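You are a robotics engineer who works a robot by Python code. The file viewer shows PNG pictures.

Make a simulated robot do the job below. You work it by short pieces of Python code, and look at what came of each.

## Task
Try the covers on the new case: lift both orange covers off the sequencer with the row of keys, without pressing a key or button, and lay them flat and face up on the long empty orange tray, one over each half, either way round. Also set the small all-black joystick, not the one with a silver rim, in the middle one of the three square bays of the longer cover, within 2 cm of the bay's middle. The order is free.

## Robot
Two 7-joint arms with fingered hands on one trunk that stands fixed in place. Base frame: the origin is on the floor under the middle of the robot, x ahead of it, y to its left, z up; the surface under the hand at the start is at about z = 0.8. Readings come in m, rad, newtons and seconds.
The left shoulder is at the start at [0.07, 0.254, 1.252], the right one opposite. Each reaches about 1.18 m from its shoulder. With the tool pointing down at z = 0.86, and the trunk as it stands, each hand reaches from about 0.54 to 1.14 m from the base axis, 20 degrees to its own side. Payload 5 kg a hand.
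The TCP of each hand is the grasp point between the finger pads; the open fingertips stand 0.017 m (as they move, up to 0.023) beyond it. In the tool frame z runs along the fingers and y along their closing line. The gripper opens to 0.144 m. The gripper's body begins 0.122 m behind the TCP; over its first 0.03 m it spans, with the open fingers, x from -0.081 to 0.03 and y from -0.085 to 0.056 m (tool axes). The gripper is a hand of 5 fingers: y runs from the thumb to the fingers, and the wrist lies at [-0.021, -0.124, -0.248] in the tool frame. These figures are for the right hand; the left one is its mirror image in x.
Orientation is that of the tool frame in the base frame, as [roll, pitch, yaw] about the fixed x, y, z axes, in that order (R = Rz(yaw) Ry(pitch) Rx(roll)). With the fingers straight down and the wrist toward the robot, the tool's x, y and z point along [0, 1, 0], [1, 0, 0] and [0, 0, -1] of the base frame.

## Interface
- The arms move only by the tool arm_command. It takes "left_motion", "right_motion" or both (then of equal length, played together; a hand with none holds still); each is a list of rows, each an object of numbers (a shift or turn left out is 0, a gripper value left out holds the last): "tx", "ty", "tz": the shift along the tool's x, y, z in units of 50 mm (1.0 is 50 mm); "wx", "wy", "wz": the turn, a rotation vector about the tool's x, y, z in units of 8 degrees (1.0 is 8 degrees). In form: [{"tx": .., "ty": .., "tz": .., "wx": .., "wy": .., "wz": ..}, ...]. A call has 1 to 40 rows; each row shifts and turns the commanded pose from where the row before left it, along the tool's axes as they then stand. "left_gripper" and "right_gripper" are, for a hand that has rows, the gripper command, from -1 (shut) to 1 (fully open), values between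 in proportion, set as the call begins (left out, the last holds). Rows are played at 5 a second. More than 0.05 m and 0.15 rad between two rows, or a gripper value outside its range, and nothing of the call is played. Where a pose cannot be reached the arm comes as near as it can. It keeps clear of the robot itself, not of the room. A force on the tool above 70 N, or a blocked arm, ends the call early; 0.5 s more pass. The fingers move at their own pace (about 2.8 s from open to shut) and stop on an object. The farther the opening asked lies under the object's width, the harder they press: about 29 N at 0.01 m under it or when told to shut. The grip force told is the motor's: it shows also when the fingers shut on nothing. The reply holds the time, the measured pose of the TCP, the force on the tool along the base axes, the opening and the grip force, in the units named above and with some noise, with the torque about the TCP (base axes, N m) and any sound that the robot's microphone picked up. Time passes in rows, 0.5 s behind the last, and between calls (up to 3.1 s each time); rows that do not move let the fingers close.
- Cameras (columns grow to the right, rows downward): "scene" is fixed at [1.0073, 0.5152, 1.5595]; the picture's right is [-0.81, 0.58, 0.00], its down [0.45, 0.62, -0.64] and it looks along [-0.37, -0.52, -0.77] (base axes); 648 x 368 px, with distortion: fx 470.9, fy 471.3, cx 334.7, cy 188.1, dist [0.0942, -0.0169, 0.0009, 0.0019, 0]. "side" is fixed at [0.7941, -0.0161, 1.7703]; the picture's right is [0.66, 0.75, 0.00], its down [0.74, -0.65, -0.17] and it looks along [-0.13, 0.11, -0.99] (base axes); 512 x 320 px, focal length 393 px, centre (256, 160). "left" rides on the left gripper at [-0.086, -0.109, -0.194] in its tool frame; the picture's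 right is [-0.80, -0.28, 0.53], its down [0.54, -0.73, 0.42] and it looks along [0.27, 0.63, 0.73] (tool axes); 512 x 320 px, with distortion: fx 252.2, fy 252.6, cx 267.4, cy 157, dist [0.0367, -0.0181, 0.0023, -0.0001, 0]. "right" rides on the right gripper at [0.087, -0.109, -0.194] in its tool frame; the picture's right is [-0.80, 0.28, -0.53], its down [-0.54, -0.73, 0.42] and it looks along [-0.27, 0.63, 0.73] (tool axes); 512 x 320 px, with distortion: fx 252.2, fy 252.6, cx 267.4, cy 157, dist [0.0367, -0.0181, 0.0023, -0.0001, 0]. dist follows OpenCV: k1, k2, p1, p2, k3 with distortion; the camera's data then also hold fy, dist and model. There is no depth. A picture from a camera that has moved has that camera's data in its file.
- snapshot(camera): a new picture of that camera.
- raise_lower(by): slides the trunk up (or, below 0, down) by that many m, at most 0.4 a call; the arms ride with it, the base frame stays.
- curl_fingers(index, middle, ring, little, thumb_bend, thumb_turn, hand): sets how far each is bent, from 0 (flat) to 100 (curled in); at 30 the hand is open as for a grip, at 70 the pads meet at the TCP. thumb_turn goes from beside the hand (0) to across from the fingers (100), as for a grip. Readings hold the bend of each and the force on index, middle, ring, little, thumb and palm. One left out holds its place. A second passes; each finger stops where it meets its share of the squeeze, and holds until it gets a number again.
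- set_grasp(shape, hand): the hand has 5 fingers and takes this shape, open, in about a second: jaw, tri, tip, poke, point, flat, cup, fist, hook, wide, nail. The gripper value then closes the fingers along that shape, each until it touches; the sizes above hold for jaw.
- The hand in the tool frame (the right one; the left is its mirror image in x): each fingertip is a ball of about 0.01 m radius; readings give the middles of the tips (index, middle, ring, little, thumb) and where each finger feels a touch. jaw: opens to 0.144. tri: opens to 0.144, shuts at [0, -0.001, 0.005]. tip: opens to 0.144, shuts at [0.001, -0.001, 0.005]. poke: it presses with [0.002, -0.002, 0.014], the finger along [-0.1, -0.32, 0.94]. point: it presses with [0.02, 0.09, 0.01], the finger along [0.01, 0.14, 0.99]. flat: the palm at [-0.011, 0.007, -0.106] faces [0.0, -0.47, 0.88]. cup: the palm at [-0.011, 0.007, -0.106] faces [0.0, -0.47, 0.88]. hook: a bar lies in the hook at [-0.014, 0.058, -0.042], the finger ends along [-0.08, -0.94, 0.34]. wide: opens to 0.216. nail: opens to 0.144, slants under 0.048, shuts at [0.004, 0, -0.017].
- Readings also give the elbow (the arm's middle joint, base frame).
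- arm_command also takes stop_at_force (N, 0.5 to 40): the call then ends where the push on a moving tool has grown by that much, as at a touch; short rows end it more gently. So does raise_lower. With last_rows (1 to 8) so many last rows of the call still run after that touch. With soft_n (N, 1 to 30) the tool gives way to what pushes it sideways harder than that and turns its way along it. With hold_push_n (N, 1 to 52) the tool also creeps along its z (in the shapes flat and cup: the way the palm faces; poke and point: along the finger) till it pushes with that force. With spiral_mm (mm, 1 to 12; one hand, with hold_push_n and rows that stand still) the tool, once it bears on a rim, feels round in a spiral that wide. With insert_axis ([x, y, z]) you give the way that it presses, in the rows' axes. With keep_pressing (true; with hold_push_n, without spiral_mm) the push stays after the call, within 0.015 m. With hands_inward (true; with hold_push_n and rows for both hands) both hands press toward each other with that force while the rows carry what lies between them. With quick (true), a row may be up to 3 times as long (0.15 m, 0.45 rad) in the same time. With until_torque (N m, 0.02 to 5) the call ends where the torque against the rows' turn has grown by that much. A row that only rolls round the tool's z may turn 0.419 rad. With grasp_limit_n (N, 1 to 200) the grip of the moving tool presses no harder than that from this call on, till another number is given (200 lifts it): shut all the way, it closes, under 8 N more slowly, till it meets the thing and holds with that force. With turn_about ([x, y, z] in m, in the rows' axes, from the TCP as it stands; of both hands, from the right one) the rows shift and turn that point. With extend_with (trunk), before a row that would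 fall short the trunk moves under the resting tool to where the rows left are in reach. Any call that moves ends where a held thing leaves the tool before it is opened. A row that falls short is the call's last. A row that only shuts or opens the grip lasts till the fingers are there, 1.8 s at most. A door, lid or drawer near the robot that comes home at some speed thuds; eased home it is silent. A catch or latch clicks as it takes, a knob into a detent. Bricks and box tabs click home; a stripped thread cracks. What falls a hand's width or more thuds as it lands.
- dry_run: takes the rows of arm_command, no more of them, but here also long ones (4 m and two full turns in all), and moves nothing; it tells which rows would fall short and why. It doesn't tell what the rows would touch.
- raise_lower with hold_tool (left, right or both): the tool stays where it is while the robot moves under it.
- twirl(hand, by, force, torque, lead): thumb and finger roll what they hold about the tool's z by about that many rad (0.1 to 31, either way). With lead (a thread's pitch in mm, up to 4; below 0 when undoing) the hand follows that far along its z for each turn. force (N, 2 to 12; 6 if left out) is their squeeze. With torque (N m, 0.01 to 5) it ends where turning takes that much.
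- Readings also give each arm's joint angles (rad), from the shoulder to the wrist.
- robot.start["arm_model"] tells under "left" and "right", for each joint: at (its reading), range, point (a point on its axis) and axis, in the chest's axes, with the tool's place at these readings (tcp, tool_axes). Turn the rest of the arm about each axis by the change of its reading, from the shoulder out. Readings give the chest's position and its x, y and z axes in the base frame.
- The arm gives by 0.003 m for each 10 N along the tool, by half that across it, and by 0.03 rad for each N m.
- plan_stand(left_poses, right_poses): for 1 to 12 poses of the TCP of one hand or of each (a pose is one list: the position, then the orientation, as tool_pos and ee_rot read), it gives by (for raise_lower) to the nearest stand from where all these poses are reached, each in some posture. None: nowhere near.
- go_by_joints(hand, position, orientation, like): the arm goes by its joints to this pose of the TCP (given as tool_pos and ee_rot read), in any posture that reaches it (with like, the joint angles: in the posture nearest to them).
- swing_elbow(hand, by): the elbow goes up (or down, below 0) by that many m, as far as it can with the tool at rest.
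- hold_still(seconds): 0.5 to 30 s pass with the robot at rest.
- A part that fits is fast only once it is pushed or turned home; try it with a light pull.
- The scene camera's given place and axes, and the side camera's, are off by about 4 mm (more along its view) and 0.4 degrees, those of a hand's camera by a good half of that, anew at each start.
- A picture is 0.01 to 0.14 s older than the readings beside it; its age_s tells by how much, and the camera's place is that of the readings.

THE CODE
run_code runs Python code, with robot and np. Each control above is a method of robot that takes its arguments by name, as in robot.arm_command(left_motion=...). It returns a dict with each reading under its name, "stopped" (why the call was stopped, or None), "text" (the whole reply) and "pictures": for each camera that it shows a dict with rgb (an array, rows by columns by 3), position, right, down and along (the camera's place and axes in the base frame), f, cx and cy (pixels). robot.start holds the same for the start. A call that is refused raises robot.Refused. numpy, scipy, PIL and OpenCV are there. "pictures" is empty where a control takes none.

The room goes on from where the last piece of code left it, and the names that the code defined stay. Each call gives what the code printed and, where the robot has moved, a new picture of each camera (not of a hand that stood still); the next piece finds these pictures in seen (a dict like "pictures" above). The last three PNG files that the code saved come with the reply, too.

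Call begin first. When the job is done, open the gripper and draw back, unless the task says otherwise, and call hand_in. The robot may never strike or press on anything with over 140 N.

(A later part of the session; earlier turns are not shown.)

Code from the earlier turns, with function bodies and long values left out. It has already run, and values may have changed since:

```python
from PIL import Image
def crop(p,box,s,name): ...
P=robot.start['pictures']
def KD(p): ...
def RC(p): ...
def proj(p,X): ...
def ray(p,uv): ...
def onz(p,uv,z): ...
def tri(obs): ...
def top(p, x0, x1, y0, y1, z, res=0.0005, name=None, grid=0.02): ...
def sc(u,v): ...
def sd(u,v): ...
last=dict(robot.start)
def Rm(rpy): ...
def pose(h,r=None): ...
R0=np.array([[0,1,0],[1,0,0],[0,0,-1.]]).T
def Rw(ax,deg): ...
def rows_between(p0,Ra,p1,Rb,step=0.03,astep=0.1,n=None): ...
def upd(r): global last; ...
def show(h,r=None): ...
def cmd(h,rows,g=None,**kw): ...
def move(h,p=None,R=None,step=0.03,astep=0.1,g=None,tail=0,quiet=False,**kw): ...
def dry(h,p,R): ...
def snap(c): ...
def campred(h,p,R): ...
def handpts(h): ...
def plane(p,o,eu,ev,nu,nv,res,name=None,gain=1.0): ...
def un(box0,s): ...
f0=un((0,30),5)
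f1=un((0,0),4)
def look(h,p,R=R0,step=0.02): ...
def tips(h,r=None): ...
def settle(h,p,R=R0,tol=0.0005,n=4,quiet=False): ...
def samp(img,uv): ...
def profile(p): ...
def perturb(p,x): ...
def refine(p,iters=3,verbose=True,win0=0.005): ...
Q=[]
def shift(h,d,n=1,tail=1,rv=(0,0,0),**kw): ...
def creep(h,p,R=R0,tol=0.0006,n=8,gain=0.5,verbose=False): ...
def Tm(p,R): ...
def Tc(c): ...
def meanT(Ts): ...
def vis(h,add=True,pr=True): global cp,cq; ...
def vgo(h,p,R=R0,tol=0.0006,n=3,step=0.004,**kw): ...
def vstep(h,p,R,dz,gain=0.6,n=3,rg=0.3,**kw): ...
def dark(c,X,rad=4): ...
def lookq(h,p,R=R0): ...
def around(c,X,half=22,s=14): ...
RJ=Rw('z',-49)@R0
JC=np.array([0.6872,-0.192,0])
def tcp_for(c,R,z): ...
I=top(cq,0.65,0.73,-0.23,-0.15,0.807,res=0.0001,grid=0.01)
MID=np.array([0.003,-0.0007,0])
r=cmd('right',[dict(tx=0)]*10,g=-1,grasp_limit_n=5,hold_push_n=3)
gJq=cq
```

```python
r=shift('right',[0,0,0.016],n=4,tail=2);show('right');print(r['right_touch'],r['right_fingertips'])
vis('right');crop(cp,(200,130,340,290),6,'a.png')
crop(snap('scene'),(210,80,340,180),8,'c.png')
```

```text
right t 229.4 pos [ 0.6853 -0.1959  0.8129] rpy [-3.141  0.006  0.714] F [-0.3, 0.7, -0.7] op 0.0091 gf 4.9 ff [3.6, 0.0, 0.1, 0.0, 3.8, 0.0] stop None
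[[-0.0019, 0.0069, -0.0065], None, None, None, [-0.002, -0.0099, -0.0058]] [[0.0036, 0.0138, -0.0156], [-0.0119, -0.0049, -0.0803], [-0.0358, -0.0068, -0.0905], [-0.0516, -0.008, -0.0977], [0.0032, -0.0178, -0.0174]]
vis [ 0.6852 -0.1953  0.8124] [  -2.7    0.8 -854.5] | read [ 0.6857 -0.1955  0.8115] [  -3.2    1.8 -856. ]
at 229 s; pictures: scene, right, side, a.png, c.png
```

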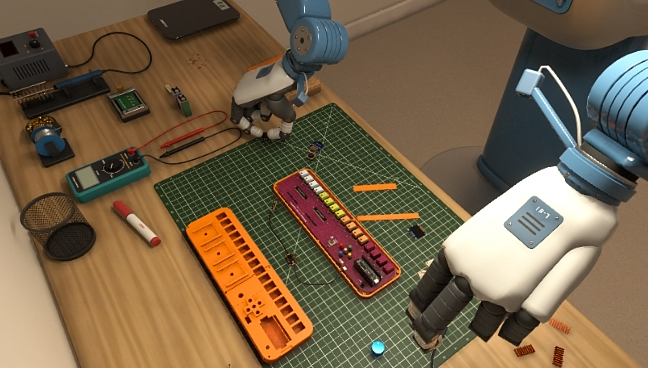

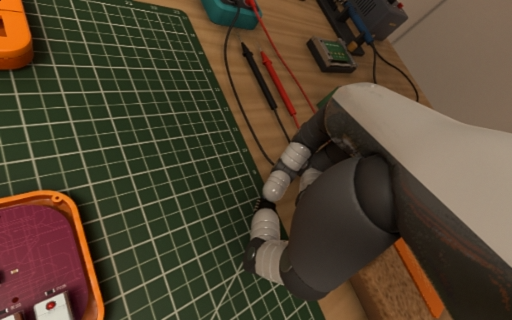

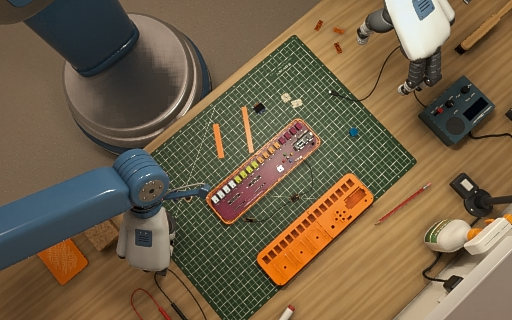

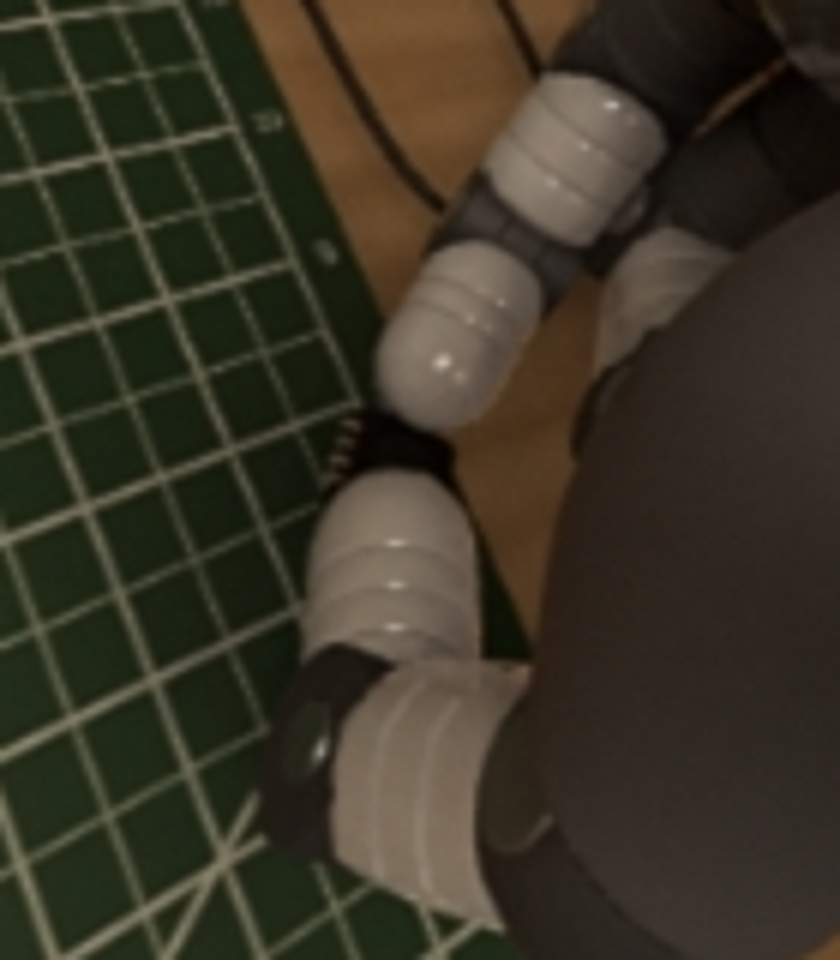

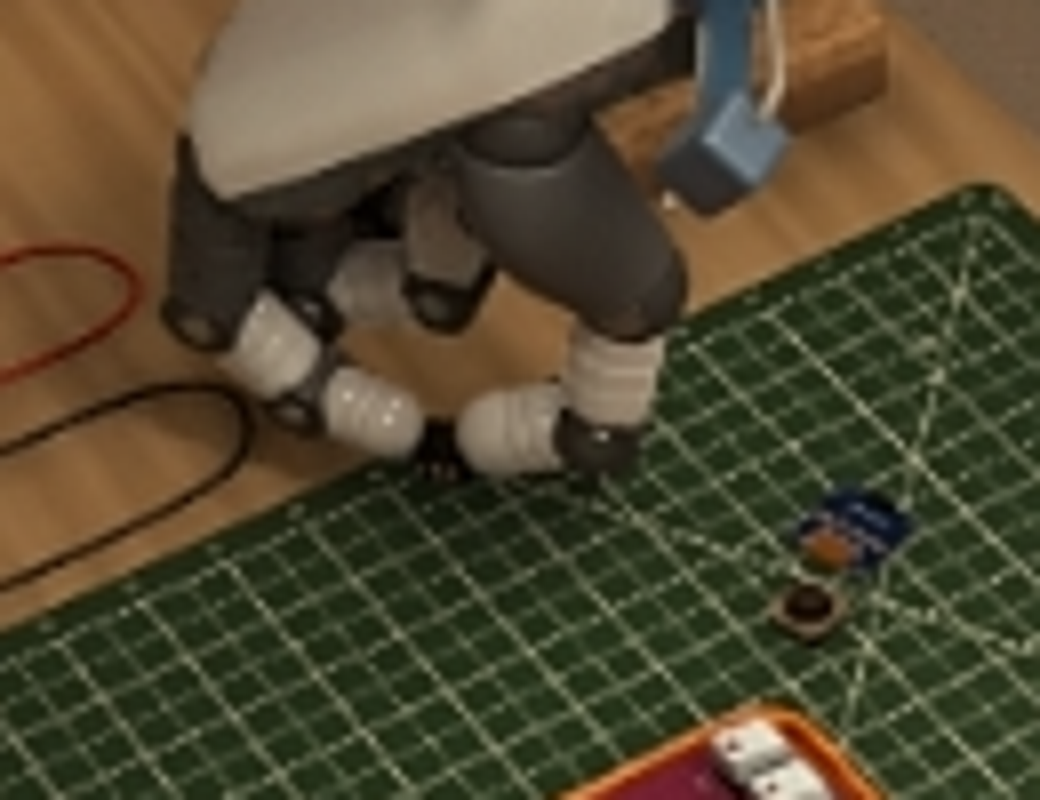

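```python
def zoomJ(c): return np.array(Image.fromarray((255*(c['rgb']/255.)**0.5).astype(np.uint8)).crop((245,188,290,228)).resize((45*12,40*12),Image.BICUBIC))
c1=cp
r=upd(robot.hold_still(seconds=4));show('right');print(r['right_touch'])
c2=snap('right')
Image.fromarray(np.hstack([zoomJ(gJq),zoomJ(c1),zoomJ(c2)])).save('a.png')
s=snap('scene');Image.fromarray((255*(s['rgb']/255.)**0.5).astype(np.uint8)).crop((245,120,285,150)).resize((800,600),Image.BICUBIC).save('b.png')
```

```text
right t 233.4 pos [ 0.6851 -0.1958  0.8126] rpy [-3.141  0.006  0.714] F [0.3, -0.2, 0.4] op 0.009 gf 5.3 ff [3.5, 0.0, 0.0, 0.0, 3.8, 0.0] stop None
[[-0.0022, 0.0059, -0.0071], None, None, None, [-0.0015, -0.0101, -0.0066]]
at 233 s; pictures: scene, side, a.png, b.png
```

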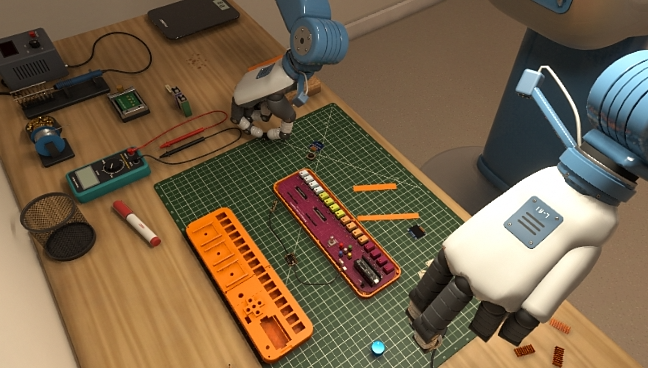

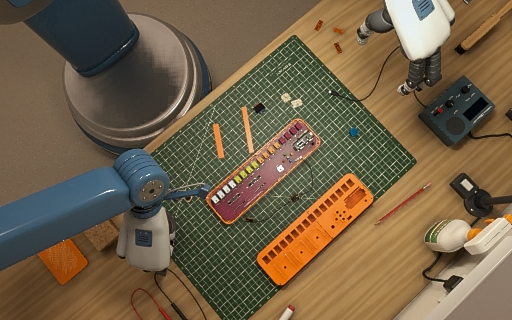

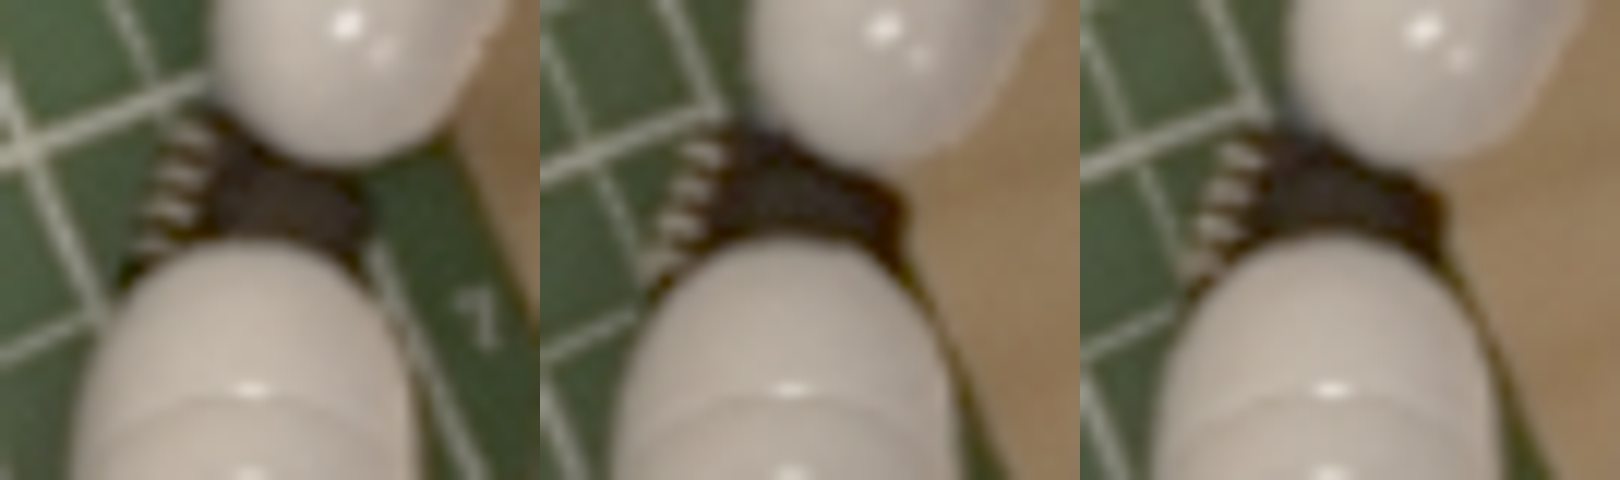

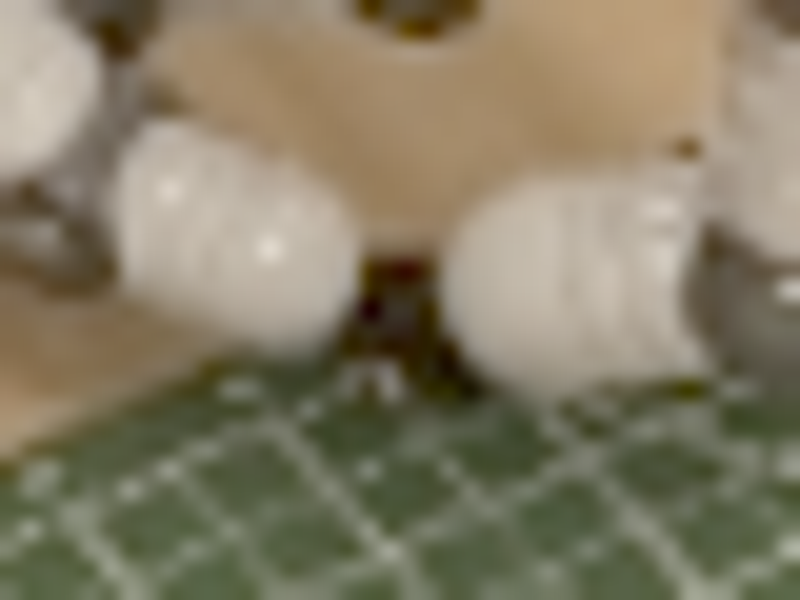

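```python
for n,a_,b_ in [('railL3',(511,545),(494,803)),('railR3',(654,624),(630,945)),('railL2',(709,659),(683,1000)),('railR2',(838,730),(797,1120))]:
    print(n,tri([(Q[0],f0(*a_)),(Q[1],f1(*b_))]))
shift('right',[0,0,0.022],n=5,tail=0)
r=move('right',[0.76,-0.15,0.84],R0,step=0.008,astep=0.05,tail=1)
assert not r['stopped'] and r['right_finger forces'][0]>2
r=move('right',[0.87,-0.11,0.84],R0,step=0.008,tail=0)
assert not r['stopped'] and r['right_finger forces'][0]>2
r=move('right',[0.9115,0.0225,0.84],R0,step=0.008,tail=2);print(r['right_touch'])
vis('right');crop(cp,(170,110,340,290),6,'a.png')
Image.fromarray(np.hstack([zoomJ(c2),zoomJ(cp)])).save('b.png')
```

```text
railL3 (array([0.70192908, 0.09415965, 0.82762374]), [array([-0.2, -0.2]), array([0.1, 0.4])])
railR3 (array([0.70211546, 0.05842858, 0.82769768]), [array([0.1, 0.2]), array([-0. , -0.3])])
railL2 (array([0.70105877, 0.04356904, 0.82825747]), [array([0. , 0.1]), array([-0. , -0.1])])
railR2 (array([0.70151899, 0.0086173 , 0.82815435]), [array([0.1, 0.2]), array([-0.1, -0.4])])
right t 238.7 pos [ 0.7599 -0.1501  0.8412] rpy [-3.14   0.003  1.573] F [0.6, 0.7, 0.4] op 0.0084 gf 5.1 ff [3.7, 0.0, 0.0, 0.0, 3.7, 0.0] stop None
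right t 242.1 pos [ 0.8688 -0.1092  0.8391] rpy [3.134 0.001 1.572] F [-0.2, -0.4, 0.2] op 0.0084 gf 5.5 ff [3.5, 0.0, 0.0, 0.0, 3.8, 0.0] stop None
right t 246.4 pos [0.9117 0.0216 0.84  ] rpy [-3.14  -0.003  1.573] F [0.0, 0.1, -0.5] op 0.0084 gf 5.1 ff [3.6, 0.1, 0.0, 0.0, 3.7, 0.0] stop None
[[-0.0022, 0.0055, -0.0067], None, None, None, [-0.0021, -0.0111, -0.0056]]
vis [0.9118 0.0216 0.8401] [2.7 0.8 3.4] | read [0.9117 0.0215 0.8402] [3.9 2.  2.9]
at 246 s; pictures: scene, right, side, a.png, b.png
```

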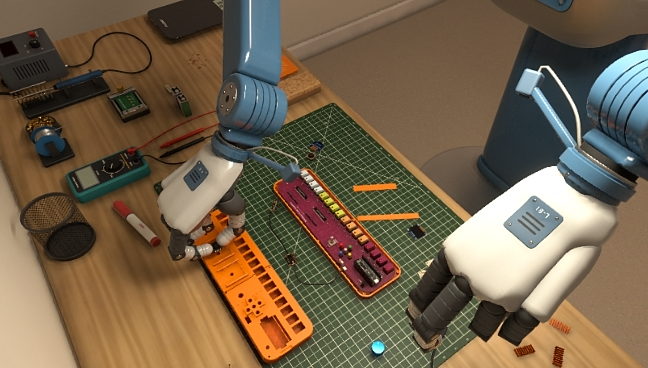

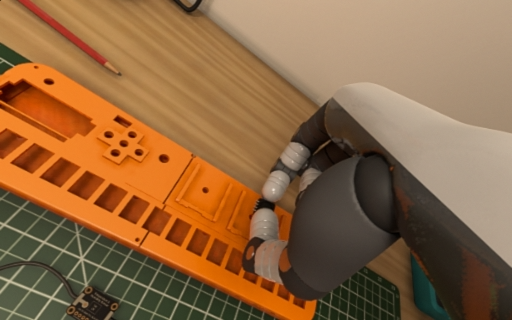

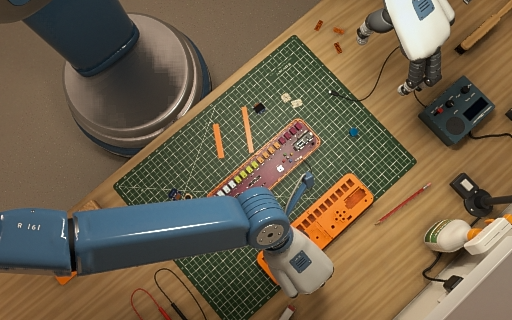

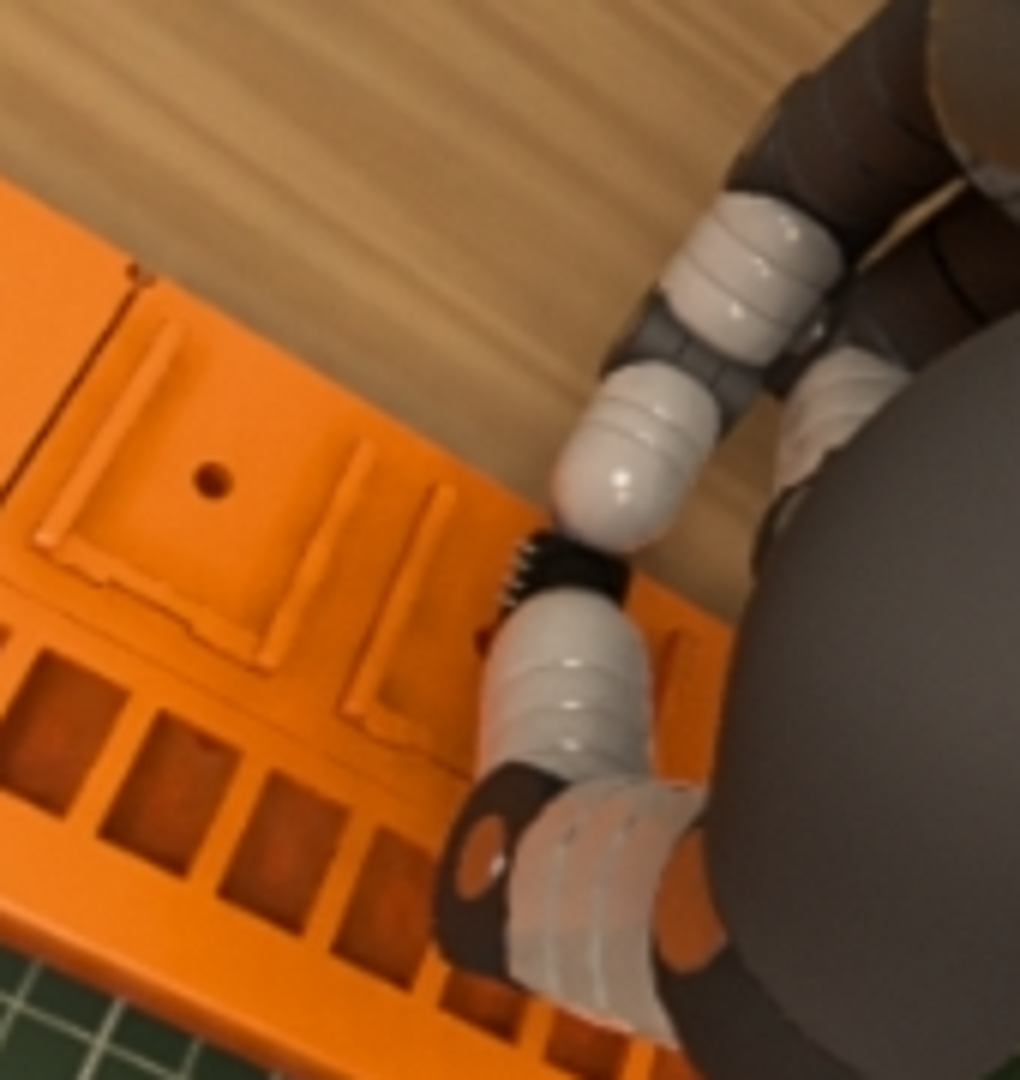

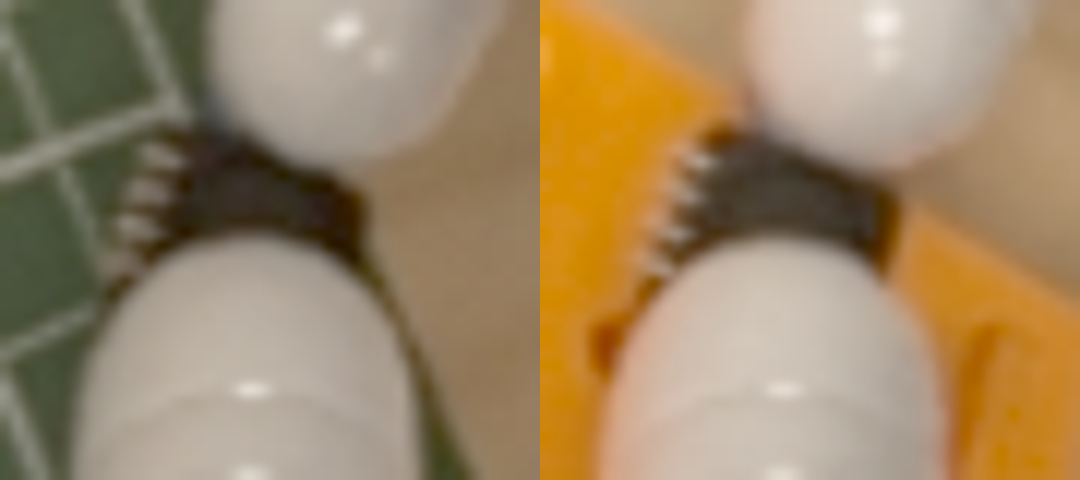

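```python
tJ=np.array([0.9118,0.022,0.8215])
vstep('right',tJ,R0,-0.009,gain=0.7,n=6,rg=0,stop_at_force=2)
vstep('right',tJ,R0,-0.005,gain=0.5,n=5,rg=0,stop_at_force=2);z1=zoomJ(cp)
vstep('right',tJ,R0,-0.002,gain=0.3,n=4,rg=0,stop_at_force=2);z2=zoomJ(cp)
r=upd(robot.hold_still(seconds=1));show('right');print(r['right_touch'])
crop(cp,(170,110,340,290),6,'a.png')
Image.fromarray(np.hstack([zoomJ(gJq),z1,z2])).save('b.png')
```

```text
err mm [ 0.8 -0.   8.6] mrad [3.8 3.2 3.3] F [0.3, 0.4, 0.7] [4.3, 0.0, 0.1, 0.0, 4.3, 0.1] None
err mm [ 0.8 -0.9  4. ] mrad [4.3 1.6 3.3] F [0.1, 0.0, 0.2] [4.4, 0.0, 0.0, 0.0, 4.5, 0.0] None
err mm [0.  0.  1.8] mrad [3.1 5.9 3.3] F [0.3, 0.3, 0.4] [4.3, 0.0, 0.0, 0.0, 4.6, 0.0] None
right t 252.9 pos [0.9113 0.0221 0.8236] rpy [-3.14  -0.005  1.573] F [-0.1, -0.2, 0.4] op 0.0084 gf 5.5 ff [4.4, 0.0, 0.1, 0.0, 4.6, 0.0] stop None
[[-0.0019, 0.0058, -0.0073], None, None, None, [-0.0023, -0.0115, -0.0071]]
at 253 s; pictures: scene, right, side, a.png, b.png
```

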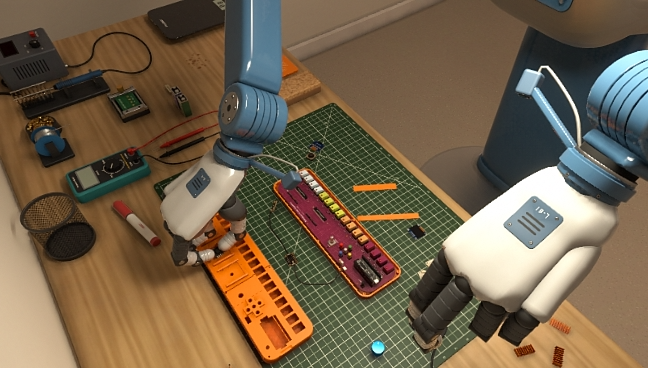

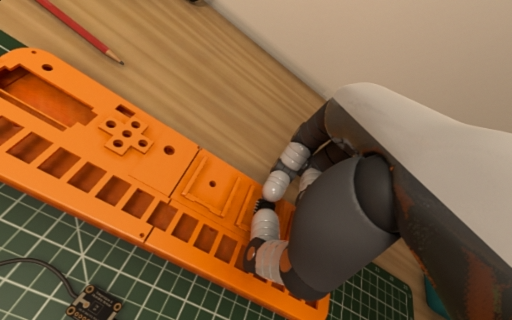

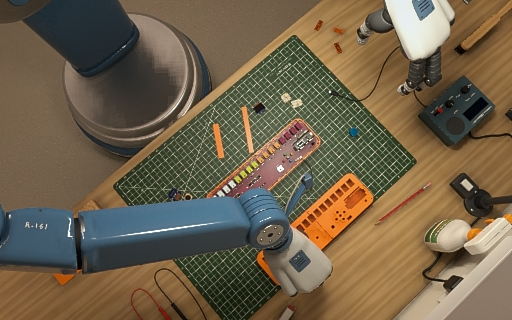

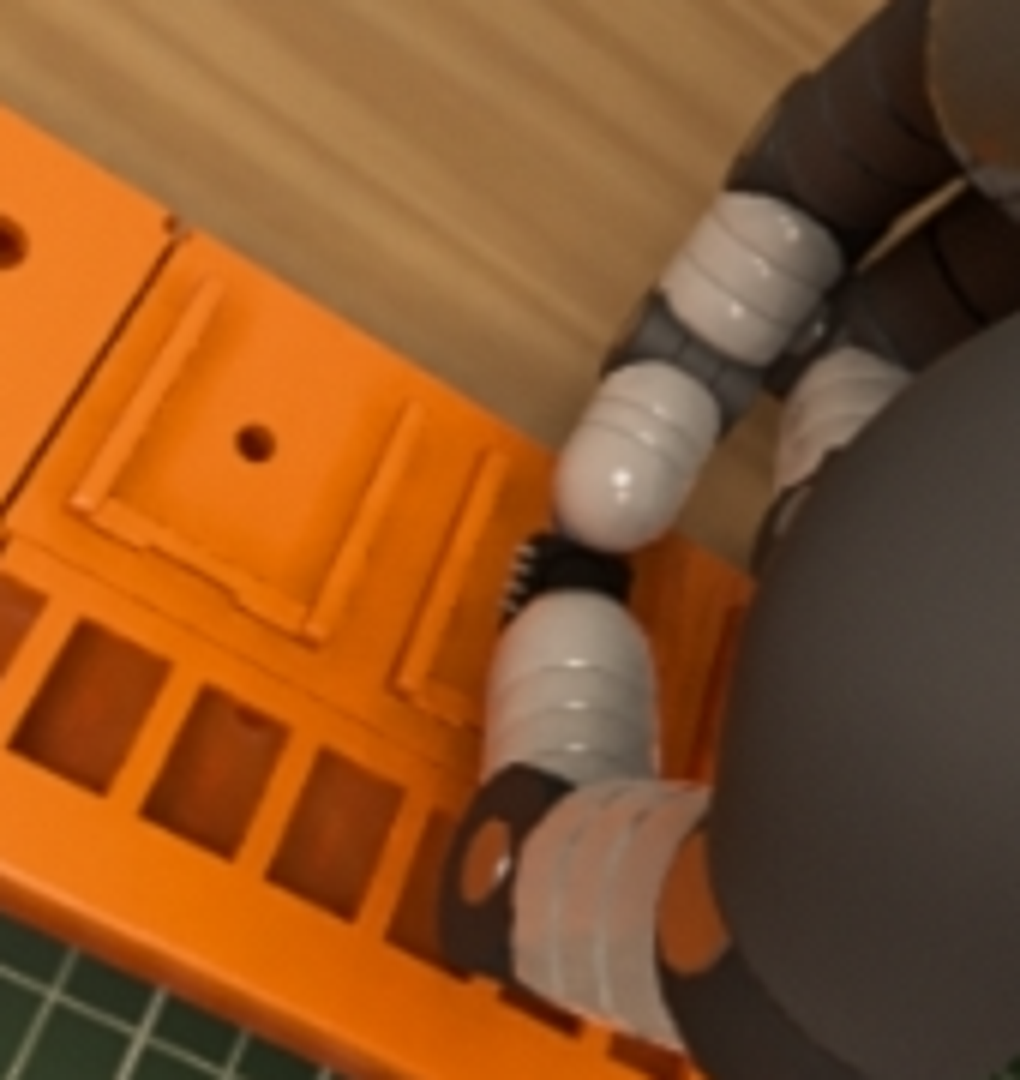

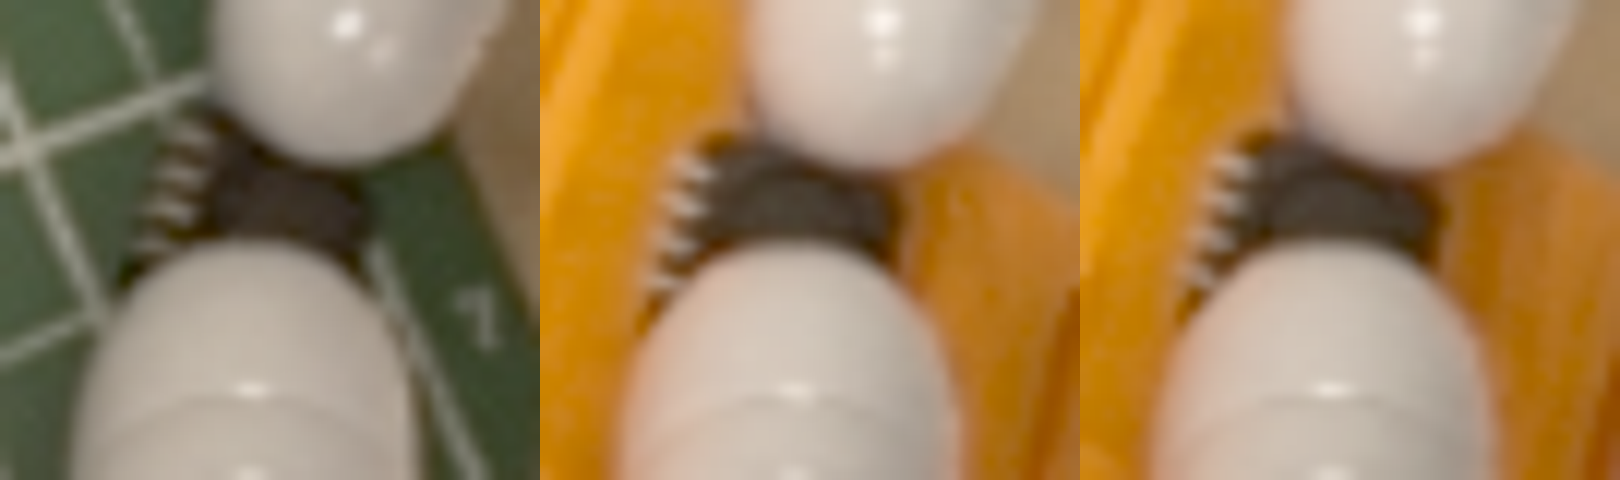

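```python
zs=[z2]
for i in range(2):
    r=vstep('right',tJ,R0,-0.001,gain=0,n=3,rg=0,stop_at_force=2);zs.append(zoomJ(cp))
    r2=upd(robot.hold_still(seconds=1.5));print(r2['right_force'],r2['right_finger forces'],r2['right_touch'])
    if r['stopped'] or r2['right_force'][2]>1.3: break
Image.fromarray(np.hstack(zs)).save('b.png')
```

```text
err mm [0.6 0.2 1.7] mrad [3.8 3.  3.3] F [-0.2, 1.1, -0.1] [4.5, 0.1, 0.0, 0.1, 4.8, 0.0] None
[0.5, 0.4, -1.0] [4.0, 0.0, 0.0, 0.0, 4.1, 0.1] [[-0.0021, 0.0063, -0.0081], None, None, None, [-0.0008, -0.0113, -0.0058]]
err mm [-0.2  0.2  0.4] mrad [4.5 0.6 3.2] F [-0.2, 0.4, 0.4] [4.5, 0.1, 0.0, 0.1, 4.4, 0.0] None
[-0.2, 0.1, 0.2] [4.3, 0.0, 0.1, 0.0, 4.5, 0.0] [[-0.0019, 0.0062, -0.0083], None, None, None, [-0.0016, -0.0096, -0.0067]]
at 259 s; pictures: scene, side, b.png
```

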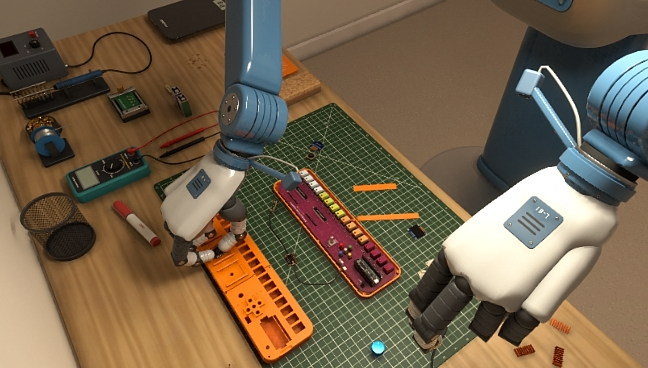

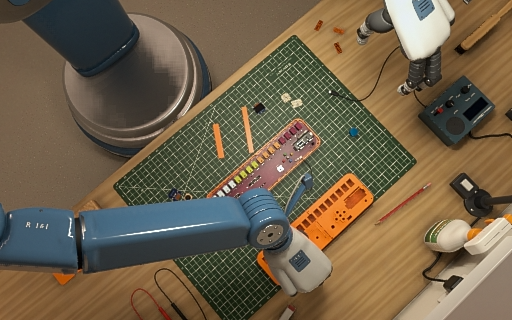

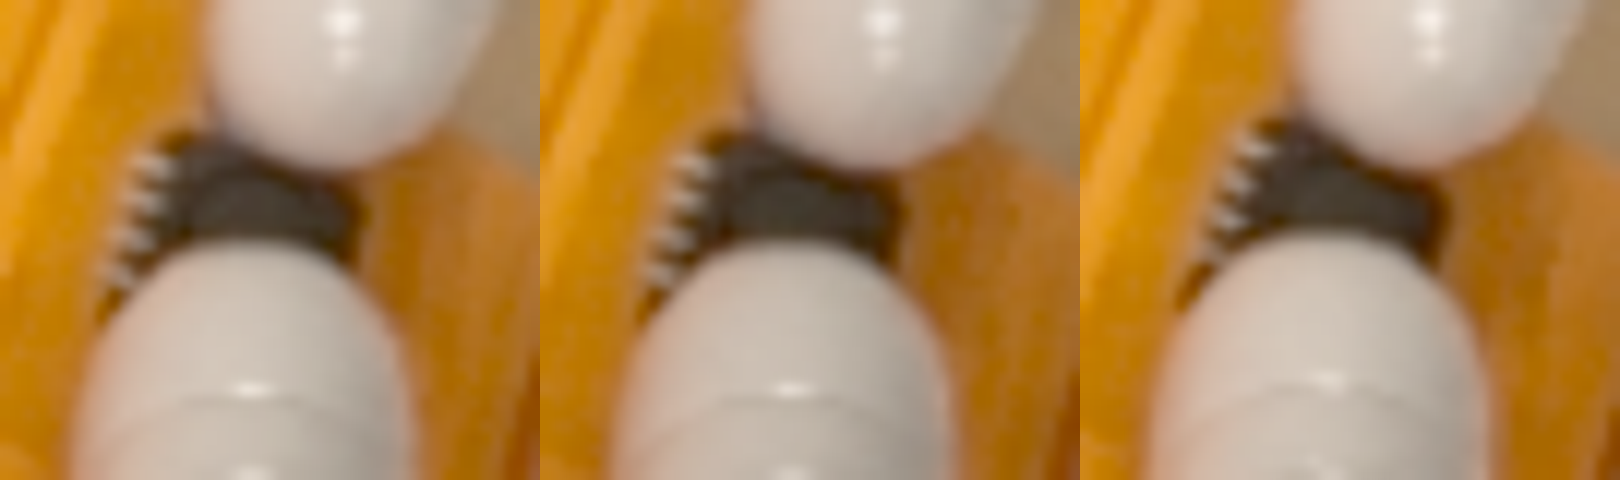

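```python
r=vstep('right',tJ,R0,0.0007,gain=0,n=2,rg=0);zs=[zoomJ(cp)]
r=cmd('right',[dict(tx=0)]*8,g=-0.7);show('right');print(r['right_touch'],r['right_fingertips'])
vis('right');zs.append(zoomJ(cp))
Image.fromarray(np.hstack(zs)).save('b.png')
crop(cp,(170,110,340,290),6,'a.png')
```

```text
err mm [-0.1 -0.5  1. ] mrad [4.2 1.7 3.3] F [0.3, 0.1, 0.2] [4.3, 0.1, 0.2, 0.0, 4.4, 0.0] None
right t 262.4 pos [0.9111 0.0224 0.8219] rpy [-3.14  -0.005  1.573] F [-0.7, -0.3, -0.2] op 0.0221 gf 0.0 ff [0.0, 0.0, 0.1, 0.0, 0.0, 0.1] stop None
Traceback (most recent call last):
  File "code50", line 3, in <module>
    r=cmd('right',[dict(tx=0)]*8,g=-0.7);show('right');print(r['right_touch'],r['right_fingertips'])
                                                             ~^^^^^^^^^^^^^^^
KeyError: 'right_touch'
at 262 s; pictures: scene, right, side
```

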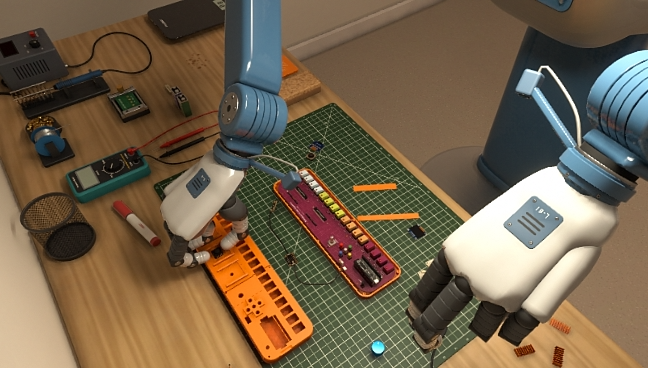

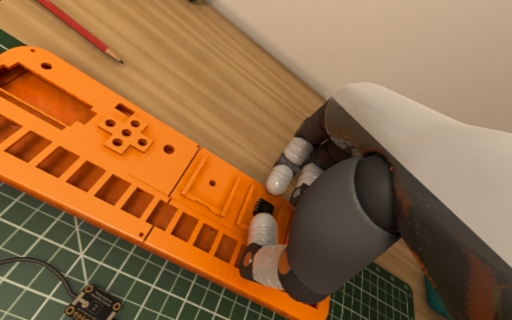

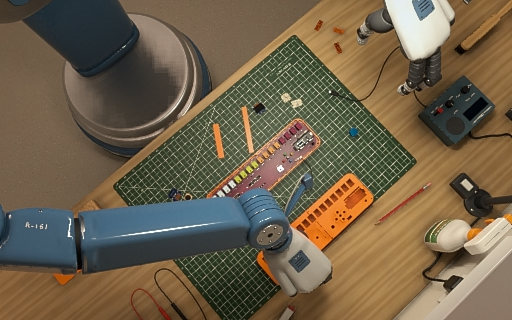

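```python
print(last['right_fingertips'])
shift('right',[0,0,0.012],n=6,tail=0,stop_at_force=3);show('right')
shift('right',[0,0,0.04],n=6,tail=2);vis('right');X1=cq
shift('right',[0,-0.09,0],n=8,tail=2);vis('right');X2=cq
ims=[top(c,0.838,0.943,-0.08,0.26,0.8245,res=0.00025,grid=0.01) for c in (X1,X2)]
Image.fromarray(np.vstack(ims)).save('a.png')
crop(X2,(0,60,300,320),4,'b.png')
```

```text
[[0.0043, 0.0211, -0.0156], [-0.0132, -0.0064, -0.067], [-0.035, -0.0094, -0.0783], [-0.0526, -0.0113, -0.0881], [0.0027, -0.0228, -0.0174]]
right t 264.0 pos [0.9116 0.0227 0.8361] rpy [-3.14  -0.005  1.573] F [-0.4, 0.0, -1.0] op 0.0221 gf 0.2 ff [0.0, 0.1, 0.0, 0.0, 0.0, 0.1] stop None
vis [0.9123 0.0216 0.8742] [4.  2.3 3.1] | read [0.9123 0.0212 0.8747] [3.5 0.1 1.8]
vis [ 0.9114 -0.0672  0.8755] [2.8 1.3 3.3] | read [ 0.9113 -0.0662  0.8754] [4.1 1.3 4.6]
at 268 s; pictures: scene, right, side, a.png, b.png
```

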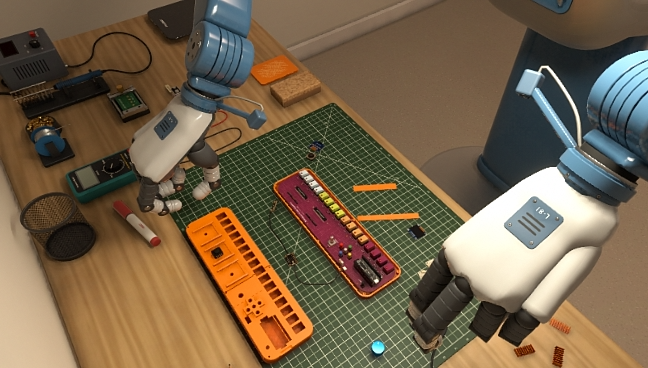

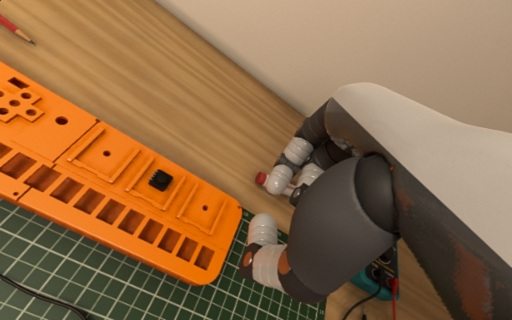

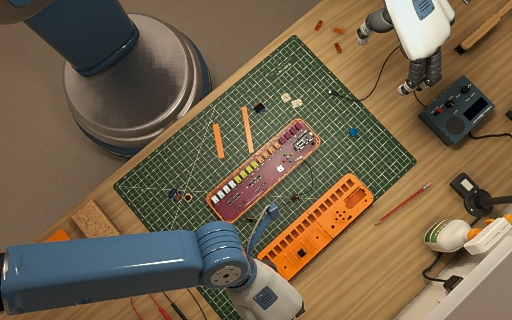

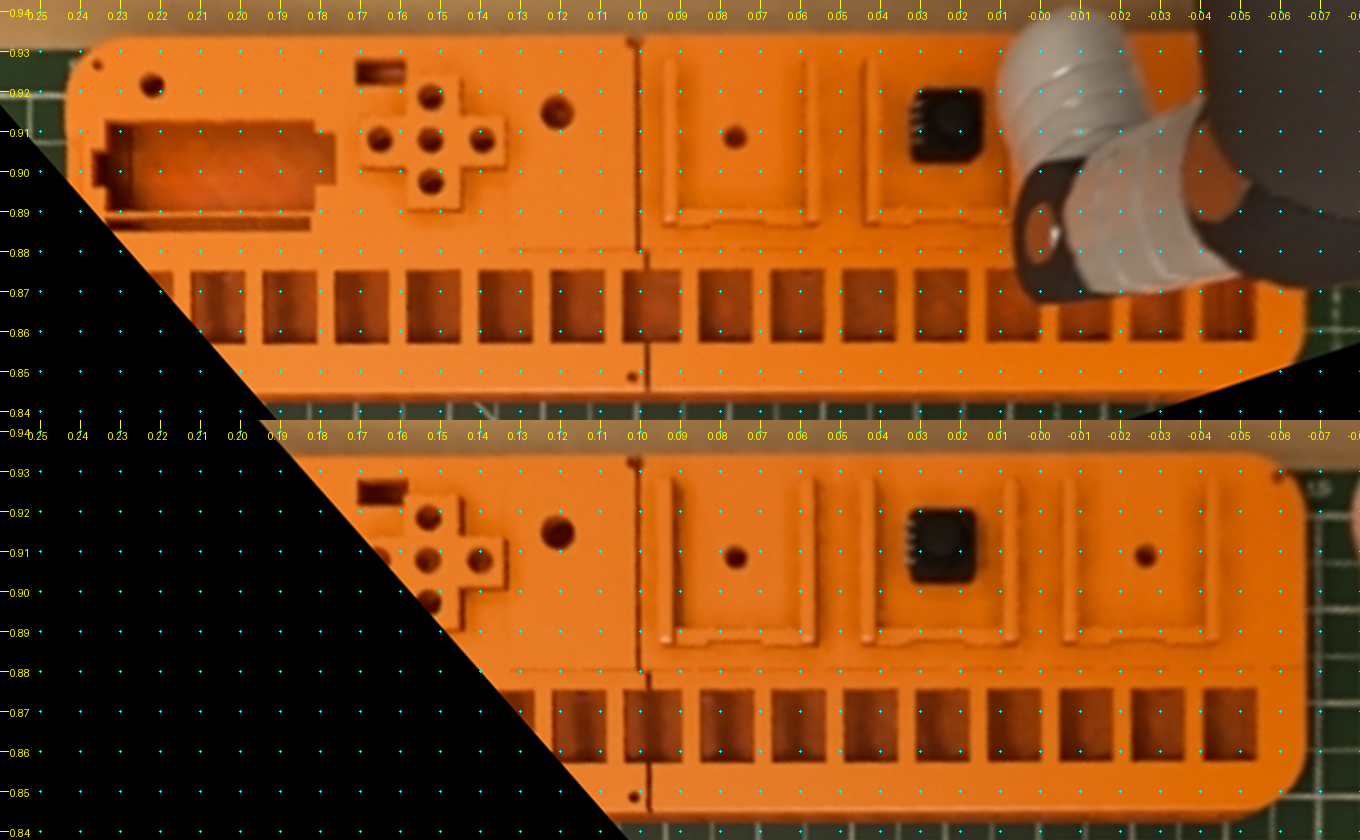

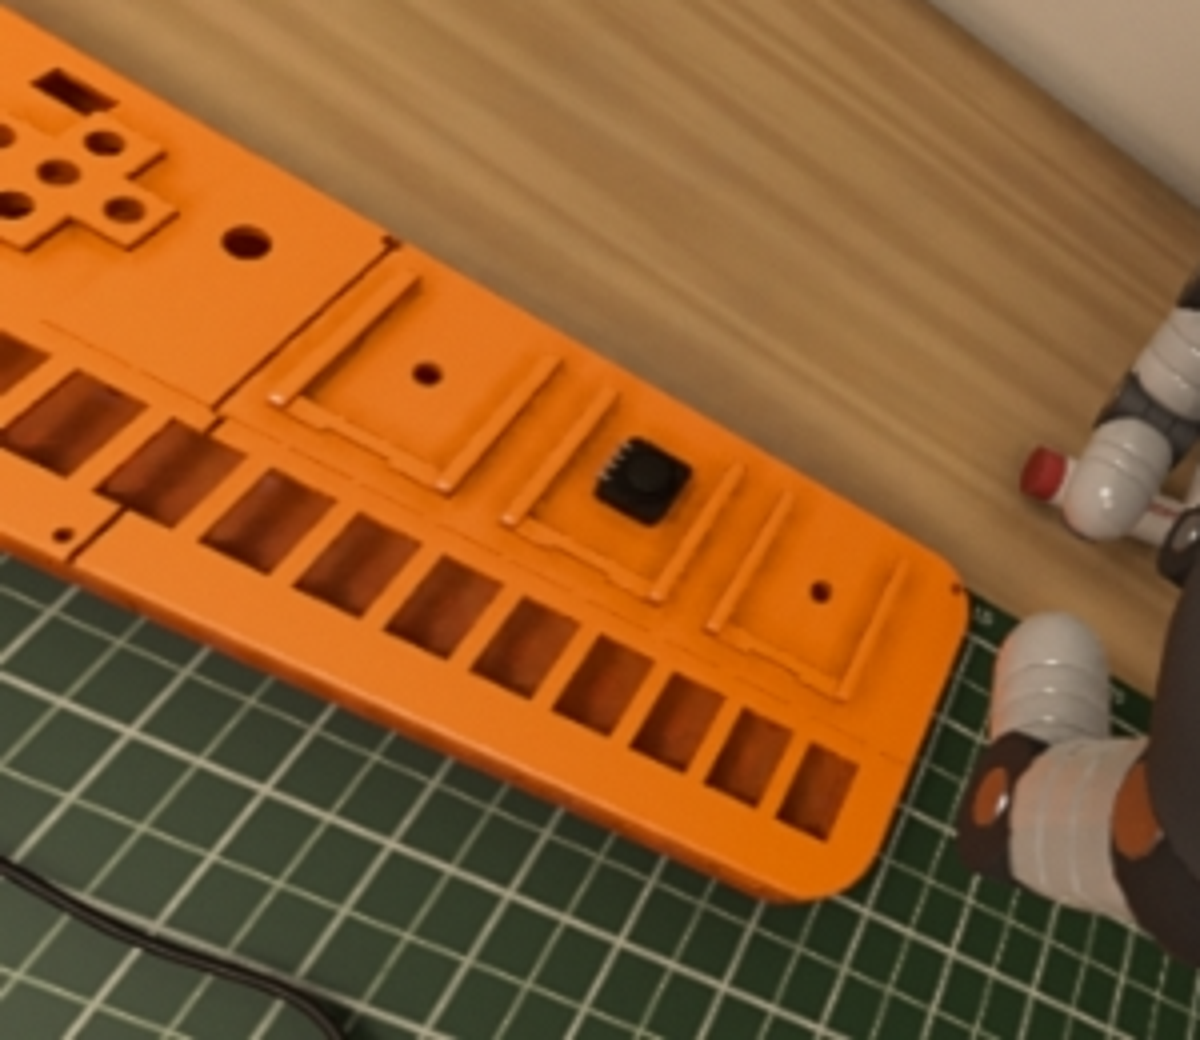

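```python
move('right',[0.86,-0.10,0.96],R0,step=0.02,quiet=True)
move('right',[0.69,-0.28,1.0],R0,step=0.03)
upd(robot.set_grasp(shape='jaw',hand='right'));upd(robot.set_grasp(shape='jaw',hand='left'))
r=upd(robot.arm_command(left_motion=[dict(tx=0)]*5,right_motion=[dict(tx=0)]*5,left_gripper=1,right_gripper=1))
r=upd(robot.hold_still(seconds=3));show('left');show('right')
s=snap('scene');d=snap('side')
Image.fromarray(np.vstack([P['scene']['rgb'],s['rgb']])).resize((1296,1472),Image.BICUBIC).save('a.png')
Image.fromarray(np.vstack([P['side']['rgb'],d['rgb']])).resize((1024,1280),Image.BICUBIC).save('b.png')
crop(s,(170,120,450,368),4,'c.png')
```

```text
right t 272.0 pos [ 0.6898 -0.2805  1.0027] rpy [ 3.138 -0.002  1.57 ] F [0.5, -0.5, 0.1] op 0.0221 gf 0.0 ff [0.1, 0.0, 0.0, 0.1, 0.0, 0.0] stop None
left t 278.0 pos [0.7215 0.3898 1.0301] rpy [-3.138  0.003  1.564] F [-0.2, -0.4, 0.6] op 0.1381 gf 0.0 ff [0.1, 0.0, 0.0, 0.0, 0.0, 0.0] stop None
right t 278.0 pos [ 0.6883 -0.2799  1.0016] rpy [3.141 0.002 1.569] F [-0.5, -0.1, -1.0] op 0.1439 gf 0.1 ff [0.0, 0.0, 0.0, 0.1, 0.0, 0.1] stop None
at 278 s; pictures: scene, right, left, side, a.png, b.png, c.png
```

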